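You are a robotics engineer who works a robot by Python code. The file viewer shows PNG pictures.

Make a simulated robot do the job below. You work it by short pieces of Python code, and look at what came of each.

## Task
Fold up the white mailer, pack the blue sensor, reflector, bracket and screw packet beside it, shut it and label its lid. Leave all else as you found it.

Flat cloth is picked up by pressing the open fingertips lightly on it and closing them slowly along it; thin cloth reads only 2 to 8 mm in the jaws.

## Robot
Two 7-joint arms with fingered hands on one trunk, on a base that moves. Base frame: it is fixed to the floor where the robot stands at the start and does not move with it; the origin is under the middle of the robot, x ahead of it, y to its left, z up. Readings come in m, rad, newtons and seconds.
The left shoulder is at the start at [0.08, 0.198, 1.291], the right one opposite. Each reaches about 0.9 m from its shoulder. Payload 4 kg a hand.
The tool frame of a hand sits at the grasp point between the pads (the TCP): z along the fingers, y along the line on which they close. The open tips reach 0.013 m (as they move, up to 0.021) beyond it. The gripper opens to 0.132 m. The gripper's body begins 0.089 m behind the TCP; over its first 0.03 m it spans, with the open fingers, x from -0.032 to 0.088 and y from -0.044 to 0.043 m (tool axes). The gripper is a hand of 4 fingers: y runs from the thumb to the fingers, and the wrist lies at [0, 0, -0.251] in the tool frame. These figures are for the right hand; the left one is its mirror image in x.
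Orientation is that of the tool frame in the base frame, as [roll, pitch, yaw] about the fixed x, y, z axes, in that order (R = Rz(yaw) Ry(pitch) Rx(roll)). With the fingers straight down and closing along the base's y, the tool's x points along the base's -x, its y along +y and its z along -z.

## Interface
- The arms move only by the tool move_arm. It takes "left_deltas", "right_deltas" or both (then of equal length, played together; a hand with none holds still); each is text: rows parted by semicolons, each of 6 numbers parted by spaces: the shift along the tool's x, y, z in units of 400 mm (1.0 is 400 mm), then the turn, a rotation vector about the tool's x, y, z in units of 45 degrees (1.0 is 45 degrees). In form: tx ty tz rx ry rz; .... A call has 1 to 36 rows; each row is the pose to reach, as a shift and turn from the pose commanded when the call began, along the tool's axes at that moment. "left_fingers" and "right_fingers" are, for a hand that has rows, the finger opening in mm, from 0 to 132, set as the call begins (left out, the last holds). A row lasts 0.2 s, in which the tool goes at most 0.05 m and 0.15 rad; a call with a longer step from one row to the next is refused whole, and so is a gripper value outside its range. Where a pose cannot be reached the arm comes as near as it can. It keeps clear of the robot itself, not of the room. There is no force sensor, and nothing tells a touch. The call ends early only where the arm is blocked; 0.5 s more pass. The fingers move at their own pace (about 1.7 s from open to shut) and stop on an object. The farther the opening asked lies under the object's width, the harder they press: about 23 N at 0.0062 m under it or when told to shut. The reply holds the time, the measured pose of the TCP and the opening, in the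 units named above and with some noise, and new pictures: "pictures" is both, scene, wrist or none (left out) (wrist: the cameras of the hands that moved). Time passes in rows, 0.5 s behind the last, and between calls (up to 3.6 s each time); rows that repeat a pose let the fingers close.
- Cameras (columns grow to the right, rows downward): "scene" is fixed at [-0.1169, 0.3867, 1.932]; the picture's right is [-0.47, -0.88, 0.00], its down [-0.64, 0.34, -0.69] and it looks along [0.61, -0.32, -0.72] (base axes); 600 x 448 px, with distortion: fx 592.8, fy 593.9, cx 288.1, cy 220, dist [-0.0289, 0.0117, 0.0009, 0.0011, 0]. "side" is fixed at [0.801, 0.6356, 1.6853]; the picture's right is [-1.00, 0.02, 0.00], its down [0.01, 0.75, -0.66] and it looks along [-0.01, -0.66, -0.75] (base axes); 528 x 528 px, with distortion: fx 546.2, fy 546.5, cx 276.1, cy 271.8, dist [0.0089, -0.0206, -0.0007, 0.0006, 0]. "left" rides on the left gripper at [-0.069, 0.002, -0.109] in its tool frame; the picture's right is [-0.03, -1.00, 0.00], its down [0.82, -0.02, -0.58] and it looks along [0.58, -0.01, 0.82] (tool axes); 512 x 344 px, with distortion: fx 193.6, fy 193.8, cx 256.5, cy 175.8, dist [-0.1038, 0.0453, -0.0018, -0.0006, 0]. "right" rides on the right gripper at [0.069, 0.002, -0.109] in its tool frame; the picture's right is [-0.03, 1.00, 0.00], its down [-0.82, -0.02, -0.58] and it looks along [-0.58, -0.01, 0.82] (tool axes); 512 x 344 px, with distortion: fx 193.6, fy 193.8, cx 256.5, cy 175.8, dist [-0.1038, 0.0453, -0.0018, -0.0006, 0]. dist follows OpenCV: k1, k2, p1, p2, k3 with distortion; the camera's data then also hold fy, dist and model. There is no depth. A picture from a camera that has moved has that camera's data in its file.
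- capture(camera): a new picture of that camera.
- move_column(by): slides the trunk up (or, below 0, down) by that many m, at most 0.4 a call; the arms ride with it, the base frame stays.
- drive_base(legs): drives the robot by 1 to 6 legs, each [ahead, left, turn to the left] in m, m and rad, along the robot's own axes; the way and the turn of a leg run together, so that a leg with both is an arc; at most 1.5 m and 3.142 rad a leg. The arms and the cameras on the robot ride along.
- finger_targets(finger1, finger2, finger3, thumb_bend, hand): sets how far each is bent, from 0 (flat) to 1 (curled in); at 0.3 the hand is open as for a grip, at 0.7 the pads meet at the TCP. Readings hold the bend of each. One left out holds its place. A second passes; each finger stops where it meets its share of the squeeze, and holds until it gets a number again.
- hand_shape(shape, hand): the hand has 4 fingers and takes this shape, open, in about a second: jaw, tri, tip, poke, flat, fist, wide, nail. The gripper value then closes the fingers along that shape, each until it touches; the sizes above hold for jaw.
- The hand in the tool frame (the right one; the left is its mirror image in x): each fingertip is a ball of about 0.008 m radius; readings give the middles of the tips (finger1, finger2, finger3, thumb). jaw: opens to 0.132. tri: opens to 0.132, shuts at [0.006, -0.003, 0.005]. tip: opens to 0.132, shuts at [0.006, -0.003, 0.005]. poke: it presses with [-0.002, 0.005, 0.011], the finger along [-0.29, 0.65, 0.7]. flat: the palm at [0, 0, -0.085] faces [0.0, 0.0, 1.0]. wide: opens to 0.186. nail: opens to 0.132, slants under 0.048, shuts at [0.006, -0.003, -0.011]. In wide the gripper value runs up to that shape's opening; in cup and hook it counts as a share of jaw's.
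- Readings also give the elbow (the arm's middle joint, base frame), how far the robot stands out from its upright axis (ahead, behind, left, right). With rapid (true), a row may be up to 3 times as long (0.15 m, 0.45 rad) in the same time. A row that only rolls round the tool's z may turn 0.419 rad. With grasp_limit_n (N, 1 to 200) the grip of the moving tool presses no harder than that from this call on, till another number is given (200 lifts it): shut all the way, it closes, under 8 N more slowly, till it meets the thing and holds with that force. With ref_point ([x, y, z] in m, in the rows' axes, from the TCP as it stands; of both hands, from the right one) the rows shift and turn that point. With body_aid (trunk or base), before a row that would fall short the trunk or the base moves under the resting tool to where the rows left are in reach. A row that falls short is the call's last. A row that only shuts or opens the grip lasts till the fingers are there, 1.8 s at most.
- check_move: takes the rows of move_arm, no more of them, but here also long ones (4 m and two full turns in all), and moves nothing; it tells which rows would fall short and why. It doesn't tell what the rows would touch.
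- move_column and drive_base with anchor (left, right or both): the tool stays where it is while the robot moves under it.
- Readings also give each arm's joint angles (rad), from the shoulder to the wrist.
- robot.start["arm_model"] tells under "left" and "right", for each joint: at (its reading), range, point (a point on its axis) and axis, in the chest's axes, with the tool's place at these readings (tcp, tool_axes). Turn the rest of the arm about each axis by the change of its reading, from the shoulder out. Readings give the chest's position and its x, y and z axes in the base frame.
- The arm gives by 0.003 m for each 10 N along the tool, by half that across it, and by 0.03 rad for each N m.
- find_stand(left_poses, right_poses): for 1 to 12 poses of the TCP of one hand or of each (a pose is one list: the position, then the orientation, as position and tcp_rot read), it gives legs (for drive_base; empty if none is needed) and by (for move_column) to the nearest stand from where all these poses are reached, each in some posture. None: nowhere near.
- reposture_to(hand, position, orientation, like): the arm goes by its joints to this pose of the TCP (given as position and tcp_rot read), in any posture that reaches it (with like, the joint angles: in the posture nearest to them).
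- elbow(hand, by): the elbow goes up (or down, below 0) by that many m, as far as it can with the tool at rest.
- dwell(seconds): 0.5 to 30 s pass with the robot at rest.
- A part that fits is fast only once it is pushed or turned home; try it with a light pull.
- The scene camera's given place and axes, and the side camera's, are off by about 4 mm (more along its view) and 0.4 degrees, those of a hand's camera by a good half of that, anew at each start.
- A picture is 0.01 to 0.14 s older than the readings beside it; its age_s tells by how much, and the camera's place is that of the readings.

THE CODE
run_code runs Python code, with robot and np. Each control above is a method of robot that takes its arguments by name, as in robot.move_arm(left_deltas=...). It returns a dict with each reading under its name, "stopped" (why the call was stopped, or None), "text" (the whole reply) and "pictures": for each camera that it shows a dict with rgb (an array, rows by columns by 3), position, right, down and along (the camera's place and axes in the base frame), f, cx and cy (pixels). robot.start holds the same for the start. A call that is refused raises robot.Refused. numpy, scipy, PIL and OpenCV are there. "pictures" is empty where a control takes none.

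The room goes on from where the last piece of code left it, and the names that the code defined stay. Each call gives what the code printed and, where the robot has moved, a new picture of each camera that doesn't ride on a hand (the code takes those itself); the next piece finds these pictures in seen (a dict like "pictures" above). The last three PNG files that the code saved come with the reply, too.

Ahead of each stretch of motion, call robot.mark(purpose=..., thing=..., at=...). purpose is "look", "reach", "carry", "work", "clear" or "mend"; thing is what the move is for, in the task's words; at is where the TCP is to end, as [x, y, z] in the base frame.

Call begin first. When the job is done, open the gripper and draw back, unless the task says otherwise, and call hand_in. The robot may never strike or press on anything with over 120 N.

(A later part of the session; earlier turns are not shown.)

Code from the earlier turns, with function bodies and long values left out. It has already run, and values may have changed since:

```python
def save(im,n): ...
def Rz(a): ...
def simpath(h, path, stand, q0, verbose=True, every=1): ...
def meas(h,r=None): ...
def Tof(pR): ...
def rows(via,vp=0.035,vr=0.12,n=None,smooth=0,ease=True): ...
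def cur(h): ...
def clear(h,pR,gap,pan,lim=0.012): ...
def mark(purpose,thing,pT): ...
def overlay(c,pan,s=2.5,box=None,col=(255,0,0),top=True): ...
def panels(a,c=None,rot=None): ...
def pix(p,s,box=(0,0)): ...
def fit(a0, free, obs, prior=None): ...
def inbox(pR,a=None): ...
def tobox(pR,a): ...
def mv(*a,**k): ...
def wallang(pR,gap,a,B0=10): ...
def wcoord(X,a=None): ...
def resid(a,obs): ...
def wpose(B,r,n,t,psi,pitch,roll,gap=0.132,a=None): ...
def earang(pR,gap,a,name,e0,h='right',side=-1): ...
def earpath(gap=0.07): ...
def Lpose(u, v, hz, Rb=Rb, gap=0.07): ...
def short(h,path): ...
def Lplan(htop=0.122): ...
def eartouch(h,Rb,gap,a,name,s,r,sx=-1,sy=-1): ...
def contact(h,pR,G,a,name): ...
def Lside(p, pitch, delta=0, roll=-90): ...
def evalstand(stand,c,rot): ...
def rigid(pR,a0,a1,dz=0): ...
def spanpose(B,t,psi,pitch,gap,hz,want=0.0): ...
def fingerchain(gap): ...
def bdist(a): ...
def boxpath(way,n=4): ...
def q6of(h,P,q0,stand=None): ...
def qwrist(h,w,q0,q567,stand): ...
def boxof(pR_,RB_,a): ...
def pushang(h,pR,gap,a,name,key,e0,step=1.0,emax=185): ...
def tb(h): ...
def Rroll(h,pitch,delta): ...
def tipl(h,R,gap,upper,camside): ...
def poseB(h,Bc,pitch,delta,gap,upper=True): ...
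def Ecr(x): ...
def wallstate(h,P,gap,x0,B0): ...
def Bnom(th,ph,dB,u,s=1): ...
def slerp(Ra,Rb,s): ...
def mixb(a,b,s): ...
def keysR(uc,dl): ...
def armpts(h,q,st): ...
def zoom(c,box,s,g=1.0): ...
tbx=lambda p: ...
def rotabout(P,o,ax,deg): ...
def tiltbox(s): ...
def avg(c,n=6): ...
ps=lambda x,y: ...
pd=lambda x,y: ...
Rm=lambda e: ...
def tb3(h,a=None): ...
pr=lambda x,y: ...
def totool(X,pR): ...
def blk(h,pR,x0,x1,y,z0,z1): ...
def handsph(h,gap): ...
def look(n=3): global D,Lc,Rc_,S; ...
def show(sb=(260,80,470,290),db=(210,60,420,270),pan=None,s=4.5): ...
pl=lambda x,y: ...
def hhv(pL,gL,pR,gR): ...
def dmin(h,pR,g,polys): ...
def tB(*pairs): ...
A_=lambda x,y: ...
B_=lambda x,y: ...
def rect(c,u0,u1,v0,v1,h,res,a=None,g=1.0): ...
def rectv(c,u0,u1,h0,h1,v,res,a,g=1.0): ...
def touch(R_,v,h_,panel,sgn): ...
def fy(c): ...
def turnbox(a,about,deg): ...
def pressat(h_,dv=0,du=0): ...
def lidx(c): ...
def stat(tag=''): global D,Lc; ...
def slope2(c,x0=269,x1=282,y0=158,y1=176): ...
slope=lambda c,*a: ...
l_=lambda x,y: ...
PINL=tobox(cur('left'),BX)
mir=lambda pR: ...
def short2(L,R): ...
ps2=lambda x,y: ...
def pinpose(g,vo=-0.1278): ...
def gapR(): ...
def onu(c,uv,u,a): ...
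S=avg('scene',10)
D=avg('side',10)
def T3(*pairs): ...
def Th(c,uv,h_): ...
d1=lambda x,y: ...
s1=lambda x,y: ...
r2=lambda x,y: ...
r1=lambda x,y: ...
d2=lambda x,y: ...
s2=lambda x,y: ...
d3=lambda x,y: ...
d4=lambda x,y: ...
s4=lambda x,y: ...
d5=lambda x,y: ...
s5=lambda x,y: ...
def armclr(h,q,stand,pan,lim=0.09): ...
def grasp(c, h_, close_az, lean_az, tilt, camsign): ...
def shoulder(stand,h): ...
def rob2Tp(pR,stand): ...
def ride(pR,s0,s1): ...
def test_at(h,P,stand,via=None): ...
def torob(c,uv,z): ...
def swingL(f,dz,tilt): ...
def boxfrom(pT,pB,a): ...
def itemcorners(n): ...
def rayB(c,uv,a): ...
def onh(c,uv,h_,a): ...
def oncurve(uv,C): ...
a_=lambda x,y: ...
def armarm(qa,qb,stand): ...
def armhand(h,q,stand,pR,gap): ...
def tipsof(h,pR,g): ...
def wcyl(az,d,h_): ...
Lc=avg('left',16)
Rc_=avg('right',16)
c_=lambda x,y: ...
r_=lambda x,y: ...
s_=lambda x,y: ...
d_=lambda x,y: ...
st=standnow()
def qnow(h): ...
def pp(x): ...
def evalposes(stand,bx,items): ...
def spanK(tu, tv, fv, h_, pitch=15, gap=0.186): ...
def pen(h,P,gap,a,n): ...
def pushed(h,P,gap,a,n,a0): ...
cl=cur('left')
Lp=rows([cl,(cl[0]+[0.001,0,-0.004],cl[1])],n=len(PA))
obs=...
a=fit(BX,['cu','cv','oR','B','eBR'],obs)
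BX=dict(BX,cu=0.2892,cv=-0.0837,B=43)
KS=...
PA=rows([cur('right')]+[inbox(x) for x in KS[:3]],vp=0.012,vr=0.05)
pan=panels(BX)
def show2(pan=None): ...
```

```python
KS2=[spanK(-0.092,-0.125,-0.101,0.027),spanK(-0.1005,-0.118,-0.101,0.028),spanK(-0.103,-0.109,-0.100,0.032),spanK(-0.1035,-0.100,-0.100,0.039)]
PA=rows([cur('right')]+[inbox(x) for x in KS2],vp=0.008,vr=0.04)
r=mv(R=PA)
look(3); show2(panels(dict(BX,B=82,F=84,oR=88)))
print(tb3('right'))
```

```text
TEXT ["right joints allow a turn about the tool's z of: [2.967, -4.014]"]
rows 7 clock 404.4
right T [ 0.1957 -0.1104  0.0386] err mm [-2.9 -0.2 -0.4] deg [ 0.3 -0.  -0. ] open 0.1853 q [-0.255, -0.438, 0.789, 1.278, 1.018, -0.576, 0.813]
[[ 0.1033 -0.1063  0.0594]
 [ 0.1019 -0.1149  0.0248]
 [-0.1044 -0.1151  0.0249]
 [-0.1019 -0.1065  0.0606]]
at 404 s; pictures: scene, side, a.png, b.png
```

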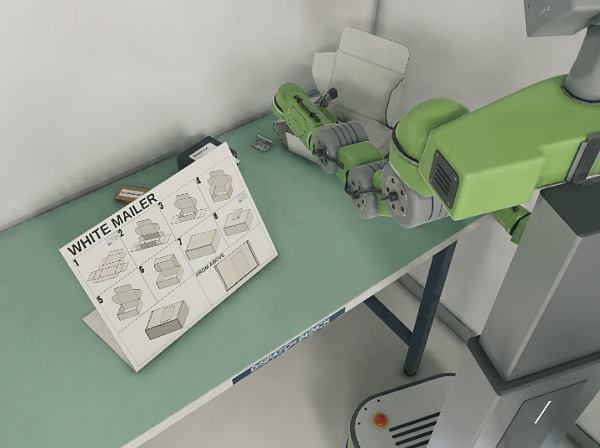

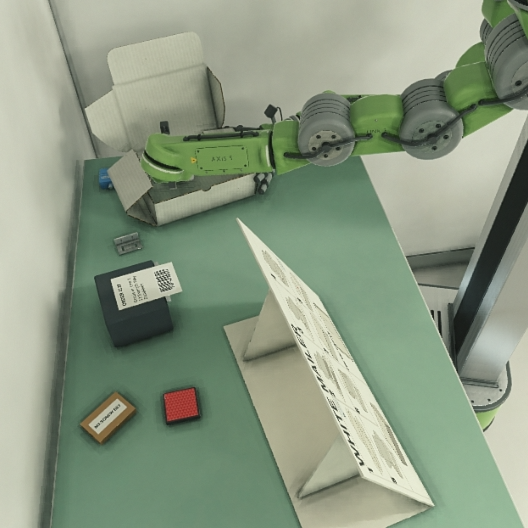

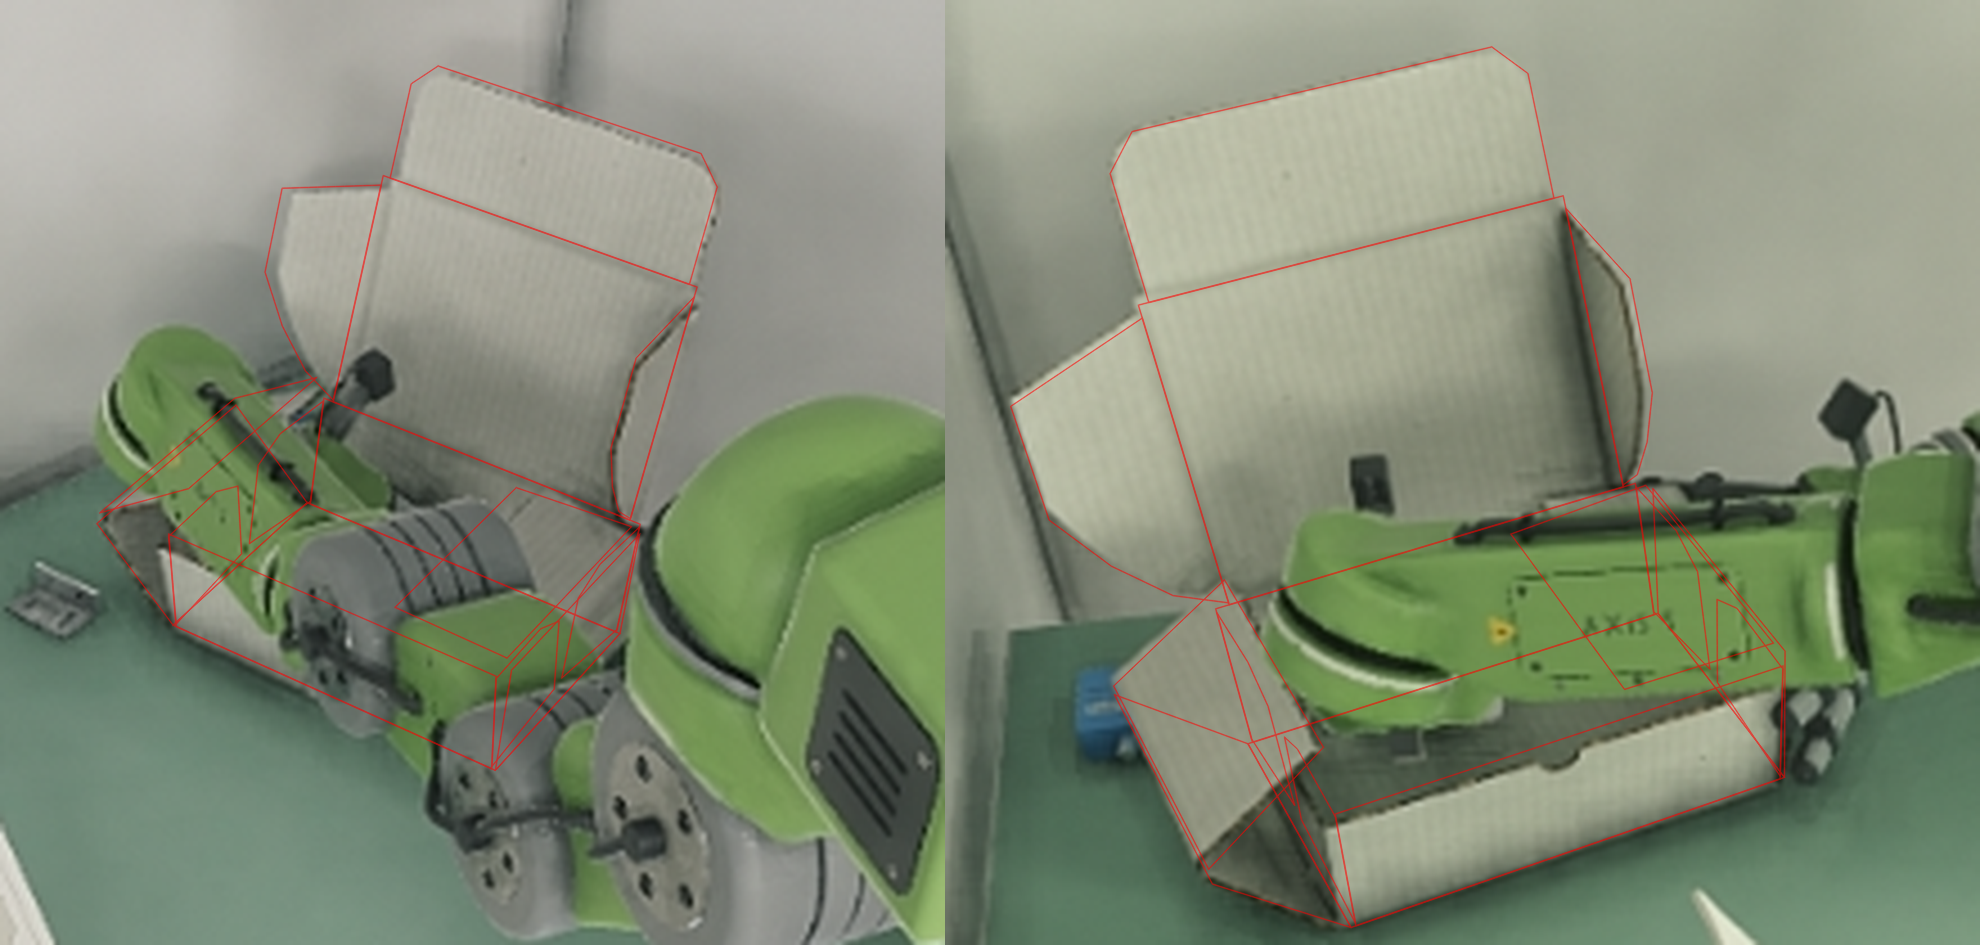

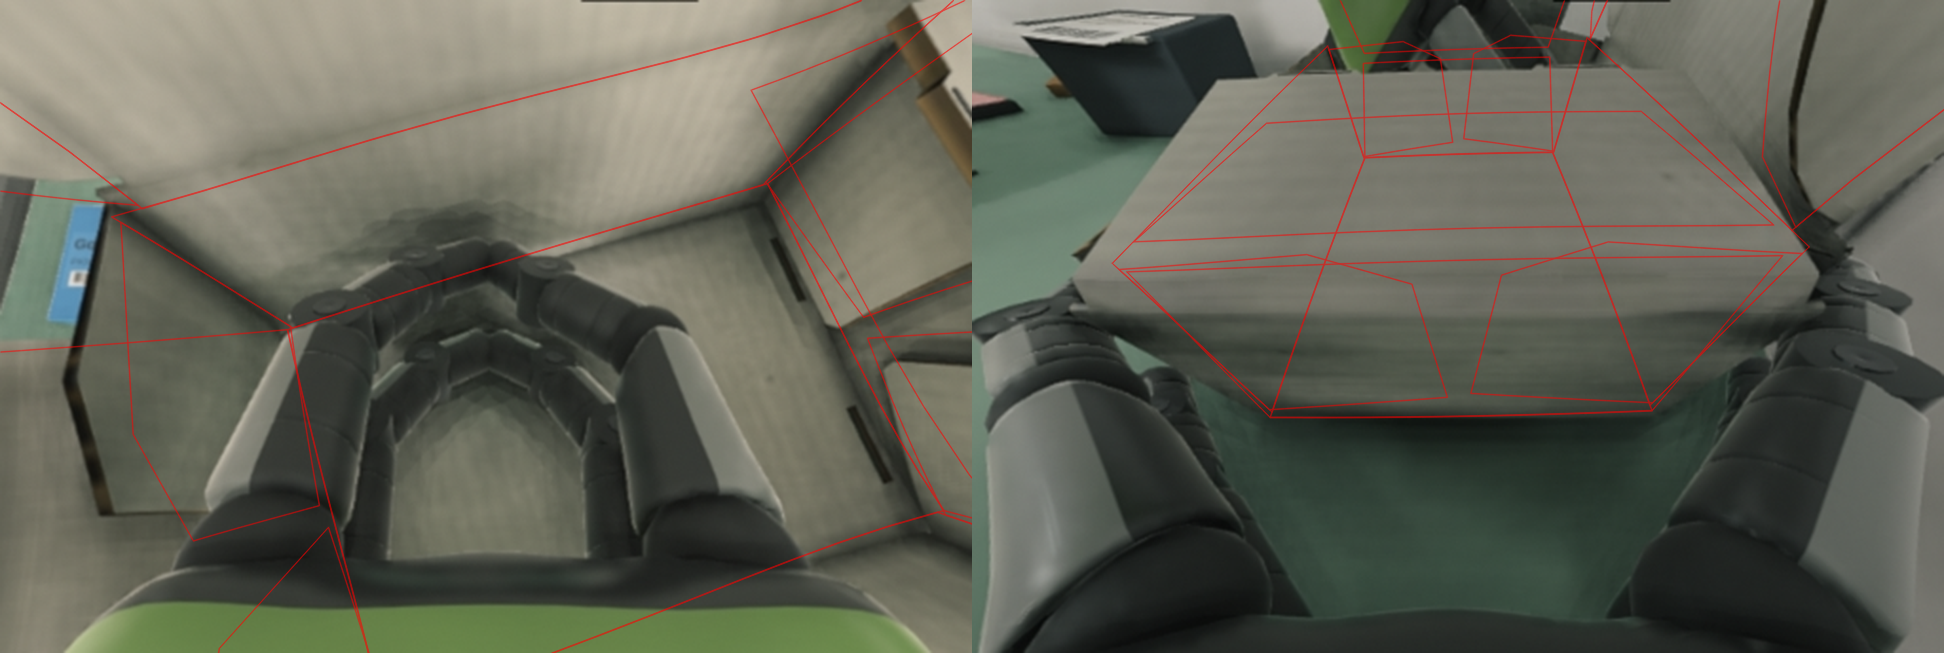

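```python
c=cur('right'); PA=rows([c,(c[0]+[0,0,0.004],c[1])],n=4)
r=mv(R=PA,rf=0)
look(3); show2(panels(dict(BX,B=90,F=90,oR=90)))
print(tb3('right'),r['right_bend'])
```

```text
TEXT ["right joints allow a turn about the tool's z of: [2.967, -4.014]"]
rows 4 clock 405.8
right T [ 0.1938 -0.1107  0.0416] err mm [-4.8 -0.5 -1.4] deg [ 0.1 -0.  -0.2] open 0.1756 q [-0.257, -0.449, 0.805, 1.283, 0.998, -0.581, 0.834]
[[ 0.0998 -0.1069  0.0618]
 [ 0.0869 -0.1083  0.0245]
 [-0.0923 -0.1093  0.0255]
 [-0.0986 -0.1053  0.0624]] [0.04, 0.17, 0.14, 0.0]
at 406 s; pictures: scene, side, a.png, b.png
```

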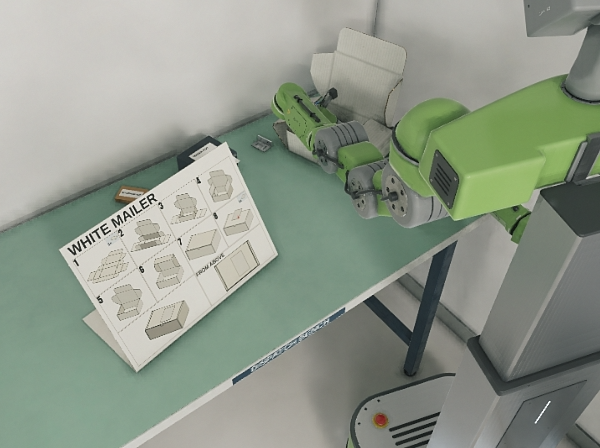

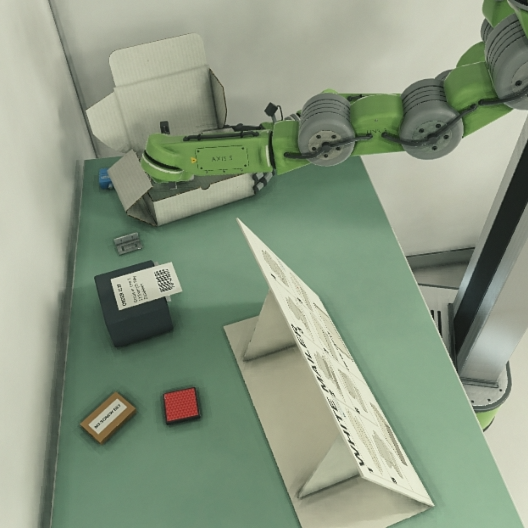

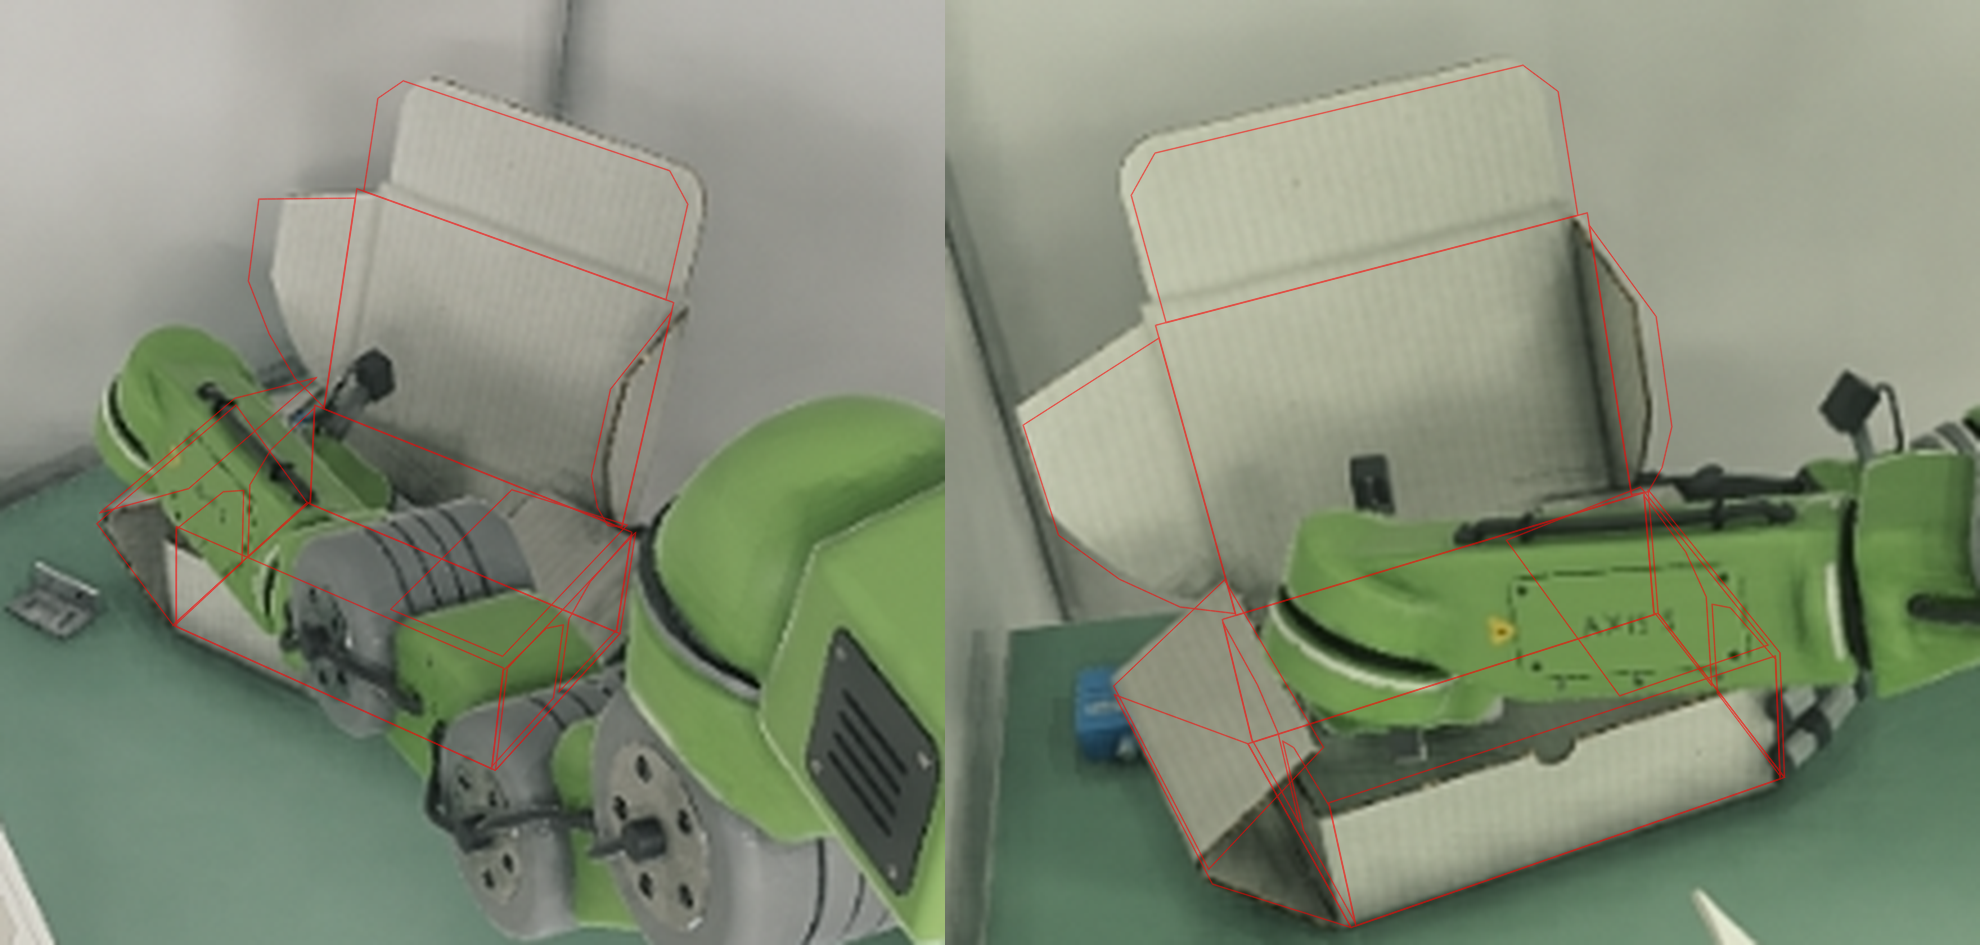

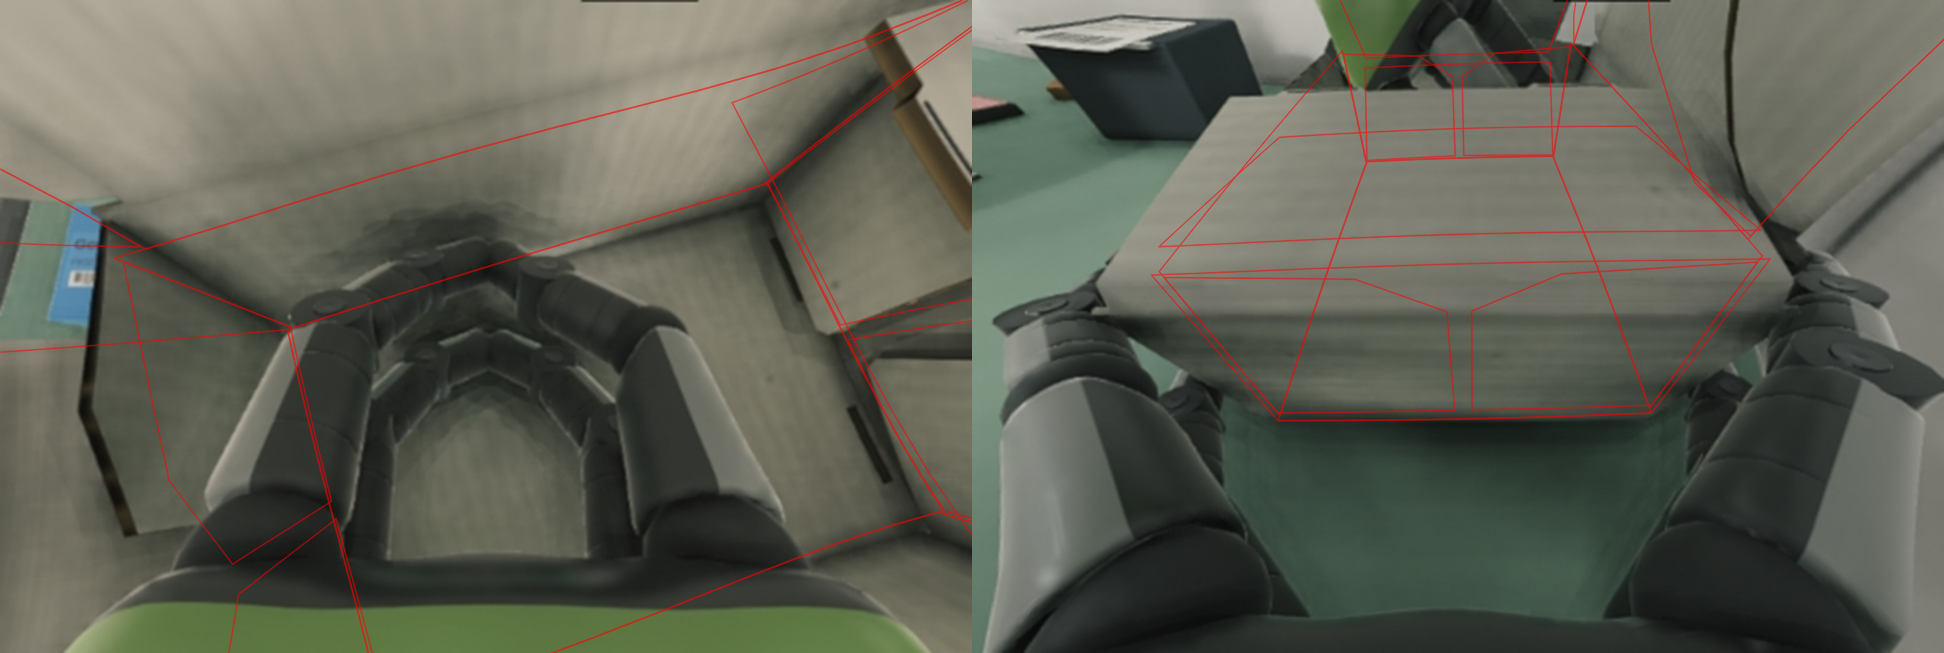

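```python
l_=lambda x,y:pix((x,y),1.9); 
BX=dict(BX,cu=0.2915,cv=-0.0825,rot=-73.9,B=84,F=83,oR=83,iR=85,lid=-9)
RB_=tobox(Tof(meas('right')),BX); print(pp(RB_))
B1=dict(BX,cu=0.17,cv=-0.065,rot=-32)
def lowpose(h,v_,h_,pitch,delta,gap,uc=-0.023):
    # mean of the two outer tips at (uc,v_,h_) in box coordinates
    R=Rroll(h,pitch,delta); y,z=fingerchain(gap)[3]; s=1 if h=='left' else -1; sy=1 if R[1,1]*s>0 else -1
    return np.array([uc,s*v_,h_])-R@[0,sy*y,z],R
PRE0=lowpose('left',0.200,0.040,50,10,0.100)
hov=(PRE0[0]+[0,0.012,0.075],PRE0[1])
cl=cur('left'); ml=Tof(meas('left'))
up1=(ml[0]+Rz(BX['rot'])@[-0.02,0.0,0.06],cl[1]); up2=(ml[0]+Rz(BX['rot'])@[-0.05,0.005,0.145],slerp(cl[1],inbox(hov,B1)[1],0.1))
hv=inbox(hov,B1); midL=(np.array([0.27,0.0,0.185]),slerp(cl[1],hv[1],0.55))
L1=rows([cl,(ml[0]+[0,0,0.005],cl[1]),up1,up2],vp=0.03,smooth=1,n=7)
L2=rows([up2,midL,hv,inbox(PRE0,B1)],vp=0.025,vr=0.1,smooth=1,n=22)
def boxat(s):
    e=lambda x:np.clip(x,0,1)**2*(3-2*np.clip(x,0,1))
    sp=e(s/0.8); sr=e((s-0.1)/0.9); return dict(BX,cu=BX['cu']+(B1['cu']-BX['cu'])*sp,cv=BX['cv']+(B1['cv']-BX['cv'])*sp,rot=BX['rot']+(B1['rot']-BX['rot'])*sr)
Bs=[BX]*7+[boxat((i+1)/17) for i in range(22)]
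Rp_=[inbox(RB_,b) for b in Bs]; cr=cur('right')
Rp_[:4]=rows([cr,Rp_[4]],n=4)
Lp=L1+L2; qL=qnow('left'); qR=qnow('right')
for i,(P,Q,b) in enumerate(zip(Lp,Rp_,Bs)):
    qL,e=simpath('left',[P],st,qL,False); qR,e2=simpath('right',[Q],st,qR,False); pn=panels(b); g=0 if i<7 else min(0.1,(i-7)*0.012)
    print(i,np.round(P[0],3),'e%.3f %.3f'%(e,e2),np.round(qL,1),[c for c in clear('left',P,g,pn,0.015)],armclr('left',qL,st,pn,0.09),'R',np.round(qR[4:],1),armclr('right',qR,st,{},0.09),armarm(qL,qR,st))
print(short2(Lp,Rp_))
```

```text
([0.0, -0.1017, 0.0416], 'x', [0.0, 0.26, 0.97], 'y', [1.0, -0.0, -0.0], 'z', [0.0, 0.97, -0.26])
0 [ 0.335 -0.125  0.028] e0.000 0.000 [ 0.1  0.9  0.2  0.4  1.3 -1.6  0.6] ['base/tip 2', 'B/tip 2', 'iL/palm 3', 'table/tip 6'] {} R [ 1.  -0.6  0.9] {} 0.325
1 [ 0.333 -0.116  0.057] e0.000 0.000 [ 0.1  0.8  0.3  0.5  1.3 -1.7  0.7] ['B/tip 14', 'iL/palm 10'] {} R [ 1.  -0.6  0.9] {} 0.331
2 [ 0.33  -0.106  0.086] e0.000 0.000 [ 0.1  0.7  0.4  0.6  1.4 -1.9  0.8] [] {} R [ 1.  -0.6  0.9] {} 0.34
3 [ 0.329 -0.095  0.115] e0.000 0.000 [ 0.1  0.7  0.4  0.7  1.4 -2.   0.9] [] {} R [ 1.  -0.6  0.9] {} 0.351
4 [ 0.328 -0.085  0.144] e0.000 0.000 [ 0.1  0.7  0.5  0.7  1.5 -2.1  0.9] [] {} R [ 1.  -0.6  0.9] {} 0.362
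5 [ 0.327 -0.079  0.162] e0.000 0.000 [ 0.1  0.7  0.5  0.7  1.5 -2.1  0.9] [] {} R [ 1.  -0.6  0.9] {} 0.368
6 [ 0.327 -0.076  0.17 ] e0.000 0.000 [ 0.1  0.7  0.5  0.7  1.6 -2.2  0.9] [] {} R [ 1.  -0.6  0.9] {} 0.371
7 [ 0.323 -0.071  0.171] e0.000 0.000 [ 0.2  0.7  0.5  0.7  1.6 -2.2  0.9] [] {} R [ 1.  -0.6  0.9] {} 0.372
8 [ 0.317 -0.063  0.173] e0.000 0.000 [ 0.2  0.7  0.5  0.8  1.6 -2.2  0.8] [] {} R [ 0.9 -0.6  0.9] {} 0.374
9 [ 0.31  -0.054  0.175] e0.000 0.000 [ 0.2  0.7  0.5  0.8  1.7 -2.3  0.8] [] {} R [ 1.  -0.6  0.9] {} 0.38
10 [ 0.304 -0.045  0.176] e0.000 0.000 [ 0.2  0.6  0.6  0.8  1.7 -2.3  0.7] [] {} R [ 1.1 -0.7  0.8] {} 0.389
11 [ 0.297 -0.037  0.178] e0.000 0.000 [ 0.2  0.6  0.6  0.8  1.8 -2.4  0.7] [] {} R [ 1.2 -0.8  0.8] {} 0.395
12 [ 0.291 -0.028  0.18 ] e0.000 0.000 [ 0.2  0.6  0.6  0.8  1.8 -2.4  0.6] [] {} R [ 1.3 -0.9  0.7] {} 0.395
13 [ 0.284 -0.019  0.181] e0.000 0.000 [ 0.2  0.5  0.7  0.8  1.9 -2.5  0.5] [] {} R [ 1.4 -1.   0.7] {} 0.395
14 [ 0.278 -0.011  0.183] e0.000 0.000 [ 0.2  0.5  0.7  0.8  1.9 -2.5  0.5] [] {} R [ 1.5 -1.2  0.7] {} 0.395
15 [ 0.272 -0.002  0.185] e0.000 0.000 [ 0.3  0.5  0.8  0.8  1.9 -2.6  0.4] [] {} R [ 1.6 -1.3  0.7] {} 0.395
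16 [0.267 0.008 0.182] e0.000 0.000 [ 0.3  0.4  0.9  0.7  1.9 -2.6  0.3] [] {} R [ 1.6 -1.4  0.7] {} 0.395
17 [0.264 0.019 0.179] e0.000 0.000 [ 0.3  0.4  0.9  0.6  1.9 -2.6  0.2] [] {} R [ 1.7 -1.6  0.7] {} 0.395
18 [0.261 0.029 0.176] e0.000 0.000 [ 0.3  0.4  1.   0.6  1.9 -2.6  0. ] [] {} R [ 1.8 -1.7  0.7] {} 0.395
19 [0.257 0.04  0.173] e0.000 0.000 [ 0.3  0.4  1.1  0.5  1.9 -2.6 -0.1] [] {} R [ 1.8 -1.8  0.7] {} 0.395
20 [0.254 0.05  0.169] e0.000 0.000 [ 0.3  0.3  1.1  0.5  1.9 -2.7 -0.2] [] {} R [ 1.9 -1.8  0.7] {} 0.395
21 [0.25  0.061 0.166] e0.000 0.000 [ 0.4  0.3  1.2  0.4  1.9 -2.7 -0.3] [] {} R [ 1.9 -1.9  0.7] {} 0.395
22 [0.247 0.072 0.163] e0.000 0.000 [ 0.4  0.3  1.2  0.4  1.9 -2.7 -0.5] [] {} R [ 1.9 -1.9  0.7] {} 0.395
23 [0.244 0.082 0.159] e0.000 0.000 [ 0.4  0.3  1.3  0.3  1.9 -2.7 -0.6] [] {} R [ 1.9 -1.9  0.7] {} 0.395
24 [0.24  0.092 0.153] e0.000 0.000 [ 0.4  0.3  1.3  0.3  1.9 -2.7 -0.7] [] {'board': 0.087} R [ 1.9 -1.9  0.7] {} 0.395
25 [0.238 0.089 0.128] e0.000 0.000 [ 0.4  0.2  1.2  0.4  1.8 -2.6 -0.7] [] {'board': 0.076} R [ 1.9 -1.9  0.7] {} 0.395
26 [0.236 0.085 0.103] e0.000 0.000 [ 0.4  0.2  1.2  0.5  1.8 -2.6 -0.8] [] {'board': 0.067} R [ 1.9 -1.9  0.7] {} 0.395
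27 [0.235 0.083 0.089] e0.000 0.000 [ 0.4  0.2  1.1  0.5  1.8 -2.6 -0.8] ['iL/tip 5'] {'board': 0.066} R [ 1.9 -1.9  0.7] {} 0.395
28 [0.234 0.082 0.081] e0.000 0.000 [ 0.4  0.2  1.1  0.5  1.8 -2.6 -0.8] ['iL/tip -2'] {'board': 0.066} R [ 1.9 -1.9  0.7] {} 0.395
every row is in reach
left fingertips at the last pose, as now bent (base frame): [[0.864, -0.2, 0.931], [0.899, -0.208, 0.936], [0.901, -0.202, 0.93], [0.867, -0.194, 0.925]]
right fingertips at the last pose, as now bent (base frame): [[0.9, -0.49, 0.915], [0.888, -0.488, 0.878], [0.721, -0.425, 0.879], [0.716, -0.419, 0.915]]
at 406 s; pictures: scene, side
```

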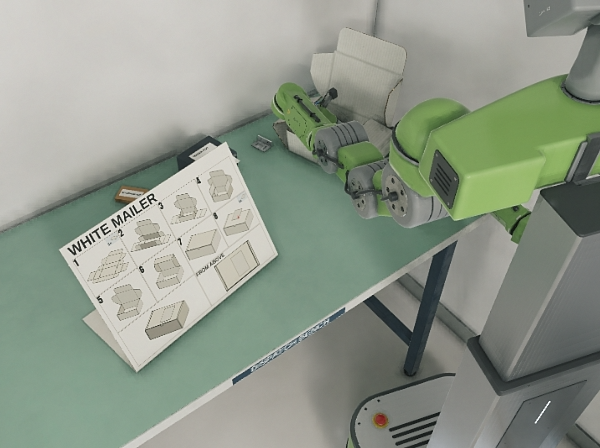

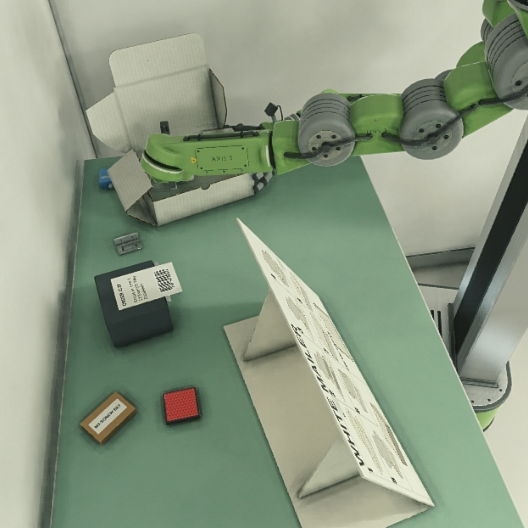

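```python
B1=dict(BX,cu=0.17,cv=-0.072,rot=-33)
G0=0.112
PRE0=lowpose('left',0.190,0.036,50,0,G0)
hov=(PRE0[0]+[0,0.016,0.06],PRE0[1]); hv=inbox(hov,B1)
midL=(np.array([0.28,-0.01,0.18]),slerp(cl[1],hv[1],0.55))
L2=rows([up2,midL,hv,inbox((PRE0[0]+[0,0.010,0.02],PRE0[1]),B1)],vp=0.025,vr=0.1,smooth=1,n=20)
Bs=[BX]*7+[boxat((i+1)/16) for i in range(20)]
Rp_=[inbox(RB_,b) for b in Bs]; Rp_[:4]=rows([cr,Rp_[4]],n=4)
Lp=L1+L2; qL=qnow('left'); qR=qnow('right')
for i,(P,Q,b) in enumerate(zip(Lp,Rp_,Bs)):
    qL,e=simpath('left',[P],st,qL,False); qR,e2=simpath('right',[Q],st,qR,False); pn=panels(b); g=0 if i<7 else min(G0,(i-7)*0.012)
    if i>15: print(i,np.round(P[0],3),'e%.3f %.3f'%(e,e2),np.round(qL,2),[c for c in clear('left',P,g,pn,0.015)],armclr('left',qL,st,pn,0.11),'R',np.round(qR[4:],1),armclr('right',qR,st,{},0.09))
a0=dict(BX,cu=0,cv=0,rot=0,oL=43,iL=103)
LK=[(PRE0,G0),(lowpose('left',0.165,0.032,50,0,G0),G0),(lowpose('left',0.147,0.038,50,0,G0),G0),(lowpose('left',0.128,0.046,52,2,G0),G0),(lowpose('left',0.1278,0.046,60,4,0.085),0.085),(lowpose('left',0.1278,0.046,73,6,0.06),0.06),(PINL,0.009)]
for P,g in LK:
    qL,e=simpath('left',[inbox(P,B1)],st,qL,False); ro=pushed('left',P,g,a0,'oL',43); a1=dict(a0,oL=ro[0])
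    print(np.round(P[0],3),'e%.3f'%e,np.round(qL,2),armclr('left',qL,st,panels(B1),0.11),ro,clear('left',P,g,panels(a1),0.012))
print(short2(Lp,Rp_)[:100])
```

```text
16 [0.275 0.    0.175] e0.000 0.000 [ 0.26  0.64  0.76  0.47  1.96 -2.64  0.2 ] [] {} R [ 1.7 -1.5  0.7] {}
17 [0.27  0.01  0.171] e0.000 0.000 [ 0.27  0.62  0.83  0.39  1.96 -2.66  0.07] [] {} R [ 1.8 -1.6  0.7] {}
18 [0.265 0.02  0.166] e0.000 0.000 [ 0.28  0.61  0.9   0.31  1.95 -2.68 -0.06] [] {} R [ 1.8 -1.7  0.7] {}
19 [0.26  0.03  0.162] e0.000 0.000 [ 0.29  0.59  0.95  0.25  1.94 -2.7  -0.18] [] {} R [ 1.9 -1.8  0.7] {}
20 [0.255 0.04  0.157] e0.000 0.000 [ 0.3   0.57  1.    0.2   1.93 -2.72 -0.29] [] {} R [ 1.9 -1.9  0.7] {}
21 [0.25  0.05  0.152] e0.000 0.000 [ 0.31  0.56  1.04  0.16  1.93 -2.75 -0.39] [] {} R [ 1.9 -1.9  0.7] {}
22 [0.245 0.06  0.148] e0.000 0.000 [ 0.32  0.53  1.08  0.13  1.92 -2.77 -0.5 ] [] {} R [ 1.9 -1.9  0.7] {'wall': 0.089}
23 [0.24  0.07  0.143] e0.000 0.000 [ 0.32  0.51  1.13  0.08  1.89 -2.78 -0.63] [] {} R [ 1.9 -1.9  0.7] {'wall': 0.089}
24 [0.237 0.073 0.124] e0.000 0.000 [ 0.32  0.47  1.11  0.14  1.86 -2.76 -0.7 ] [] {'board': 0.104} R [ 1.9 -1.9  0.7] {'wall': 0.089}
25 [0.235 0.071 0.109] e0.000 0.000 [ 0.32  0.45  1.07  0.19  1.83 -2.72 -0.74] [] {'board': 0.101} R [ 1.9 -1.9  0.7] {'wall': 0.089}
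26 [0.235 0.07  0.101] e0.000 0.000 [ 0.32  0.44  1.05  0.22  1.81 -2.71 -0.76] [] {'board': 0.1} R [ 1.9 -1.9  0.7] {'wall': 0.089}
[-0.023  0.144  0.081] e0.000 [ 0.3   0.4   1.01  0.29  1.77 -2.66 -0.79] {'board': 0.104} (43, [-0.041, 0.19, 0.036], np.float64(13.9)) []
[-0.023  0.119  0.077] e0.000 [ 0.26  0.32  1.06  0.34  1.76 -2.63 -0.77] {} (45.5, [-0.041, 0.184, 0.055], np.float64(0.1)) ['oL/fing 0', 'iL/fing 4']
[-0.023  0.101  0.083] e0.000 [ 0.23  0.27  1.11  0.35  1.77 -2.63 -0.73] {} (63.5, [-0.041, 0.147, 0.038], np.float64(0.2)) ['oL/tip 0', 'iL/fing 11']
[-0.023  0.081  0.089] e0.000 [ 0.19  0.16  1.19  0.45  1.74 -2.6  -0.69] {} (43, [-0.041, 0.128, 0.046], np.float64(17.1)) ['eFL/tip 3', 'eBL/tip 9', 'iL/fing -10']
[-0.023  0.087  0.076] e0.000 [ 0.15  0.08  1.18  0.61  1.58 -2.55 -0.71] {} (43, [-0.041, 0.127, 0.045], np.float64(17.0)) ['eFL/tip 3', 'eBL/tip 9', 'iL/fing -10']
[-0.024  0.093  0.062] e0.000 [ 0.07 -0.    1.16  0.81  1.32 -2.5  -0.73] {} (43, [-0.041, 0.127, 0.044], np.float64(16.4)) ['eFL/tip 3', 'eBL/tip 9', 'iL/fing -10']
[-0.026  0.112  0.036] e0.000 [-0.02 -0.13  1.    1.19  0.91 -2.29 -0.86] {} (43, [-0.042, 0.123, 0.026], np.float64(6.1)) ['eFL/tip -1', 'eBL/tip 8', 'oL/tip 6', 'iL/fing -11']
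every row is in reach
left fingertips at the last pose, as now bent (base frame): [[0.867, -0.21, 0.
at 406 s; pictures: scene, side
```

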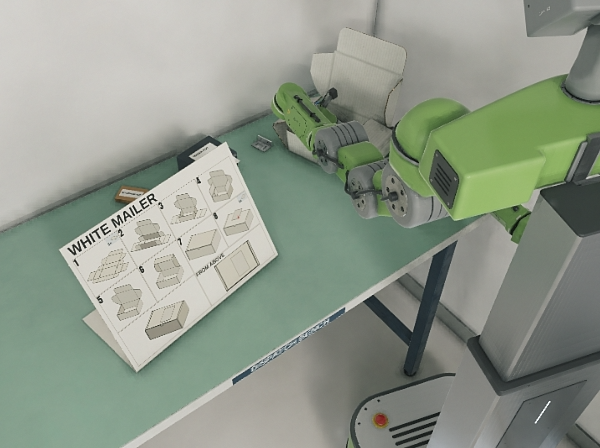

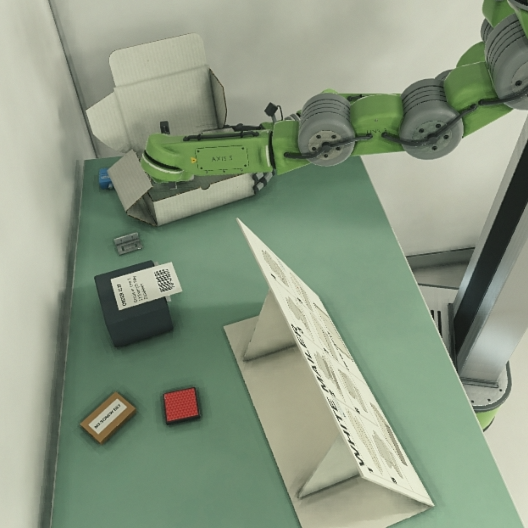

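```python
mark('carry','white mailer to where both hands reach its side walls',Rp_[-1][0])
r=mv(L=Lp[:7],R=Rp_[:7]); print(tb3('right'),r['right_bend'])
if r['right_opening']>0.16:
    r=mv(L=Lp[7:],R=Rp_[7:],lf=112); BX=dict(B1)
look(3); 
def show3(pan=None,sb=(280,40,500,260),db=(110,30,330,250),s=4.3):
    f=(lambda c,b,s:overlay(c,pan,s,b)) if pan else zoom
    save(np.hstack([f(S,sb,s),f(D,db,s)]),'a.png'); save(np.hstack([f(Lc,(0,0,512,344),1.9),f(Rc_,(0,0,512,344),1.9)]),'b.png')
show3(panels(BX)); print(tb3('right'),r['right_bend'])
```

```text
TEXT ["left joints allow a turn about the tool's z of: [4.014, -2.269]", "right joints allow a turn about the tool's z of: [2.967, -4.014]"]
rows 7 clock 407.9
left T [ 0.326  -0.0763  0.1721] err mm [-0.6 -0.5  1.7] deg [0.2 0.3 0.1] open 0.0 q [0.145, 0.642, 0.871, 0.293, 1.47, -2.012, 0.757]
right T [ 0.1927 -0.1105  0.0425] err mm [-1.1  0.2  0.9] deg [ 0.  -0.1  0.1] open 0.173 q [-0.255, -0.436, 0.745, 1.347, 0.983, -0.595, 0.859]
[[ 0.0976 -0.1071  0.062 ]
 [ 0.0852 -0.109   0.0256]
 [-0.0879 -0.1113  0.0264]
 [-0.0946 -0.1074  0.0626]] [0.07, 0.2, 0.17, 0.0]
TEXT ["left joints allow a turn about the tool's z of: [2.443, -3.84]", "right joints allow a turn about the tool's z of: [2.618, -3.665]"]
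rows 20 clock 412.4
left T [0.2343 0.0683 0.1007] err mm [-0.4 -1.6 -0.3] deg [0.2 0.  0.2] open 0.1117 q [0.318, 0.412, 1.026, 0.298, 1.88, -2.773, -0.674]
right T [ 0.1133 -0.1575  0.0417] err mm [-1.3 -0.2  0.1] deg [ 0.1  0.  -0.2] open 0.1671 q [0.206, -0.115, 0.642, 1.096, 1.925, -1.904, 0.668]
[[ 0.0897 -0.1034  0.0606]
 [ 0.0786 -0.1072  0.0243]
 [-0.0878 -0.1091  0.025 ]
 [-0.0872 -0.1039  0.0612]] [0.14, 0.25, 0.2, 0.0]
at 412 s; pictures: scene, side, a.png, b.png
```

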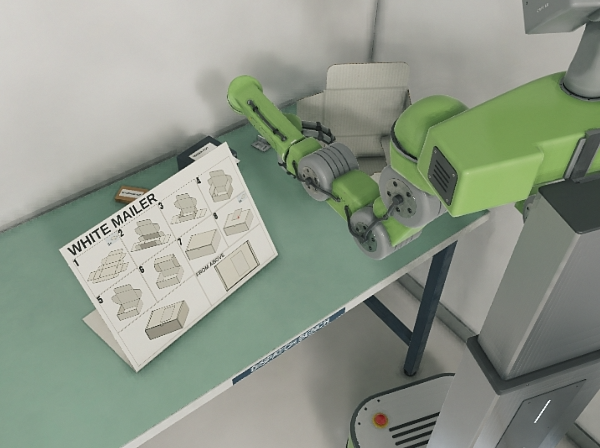

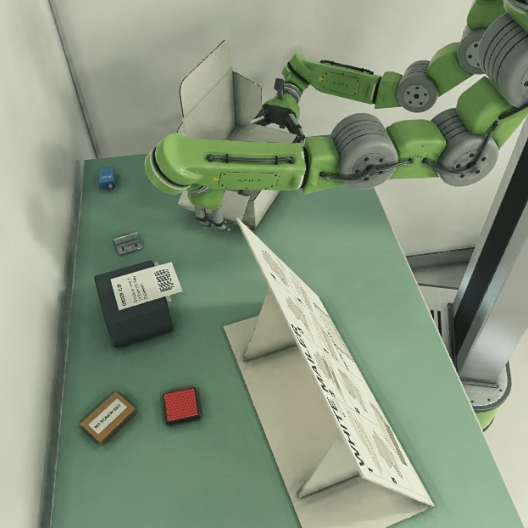

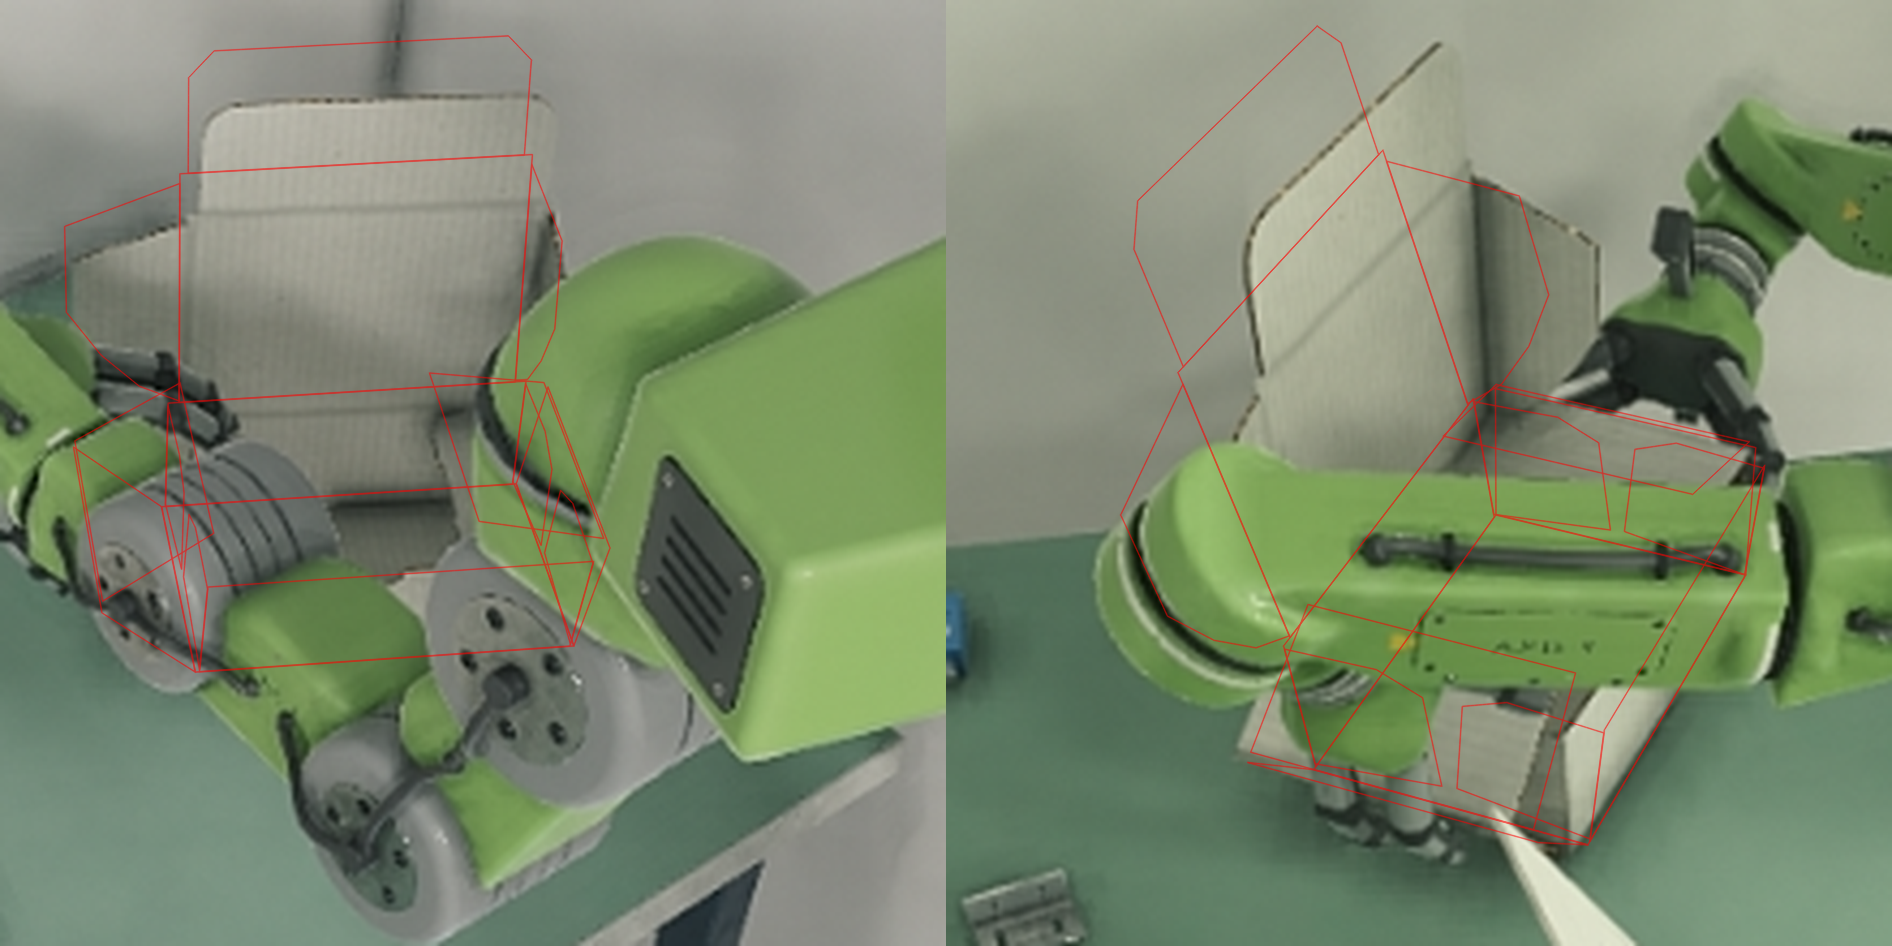

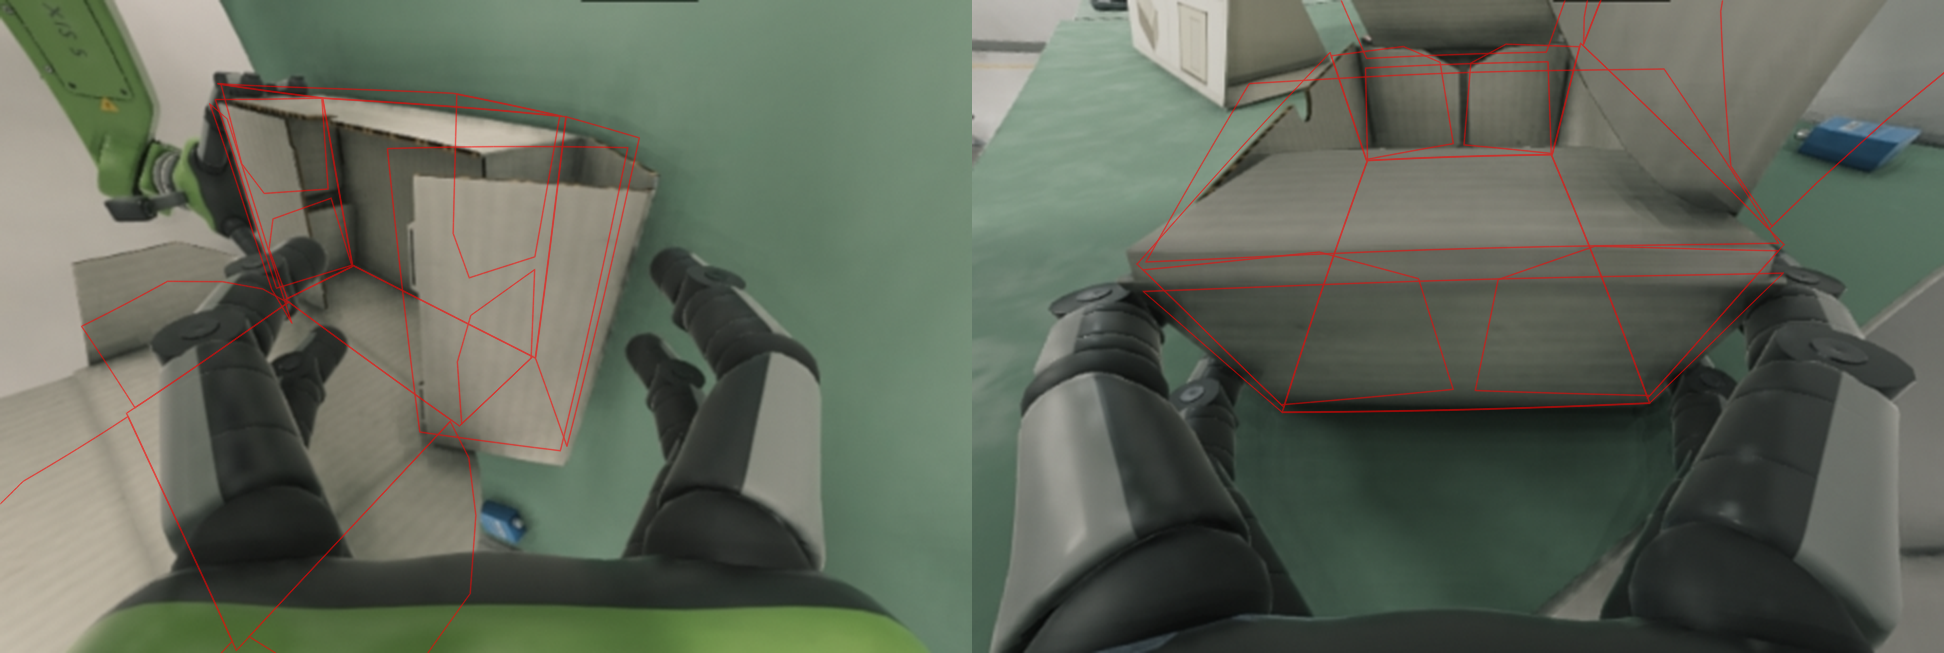

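```python
save(zoom(Lc,(80,20,400,300),5.5),'a.png'); save(zoom(Rc_,(30,0,480,260),4.2),'b.png')
```

```text
at 412 s; pictures: a.png, b.png
```

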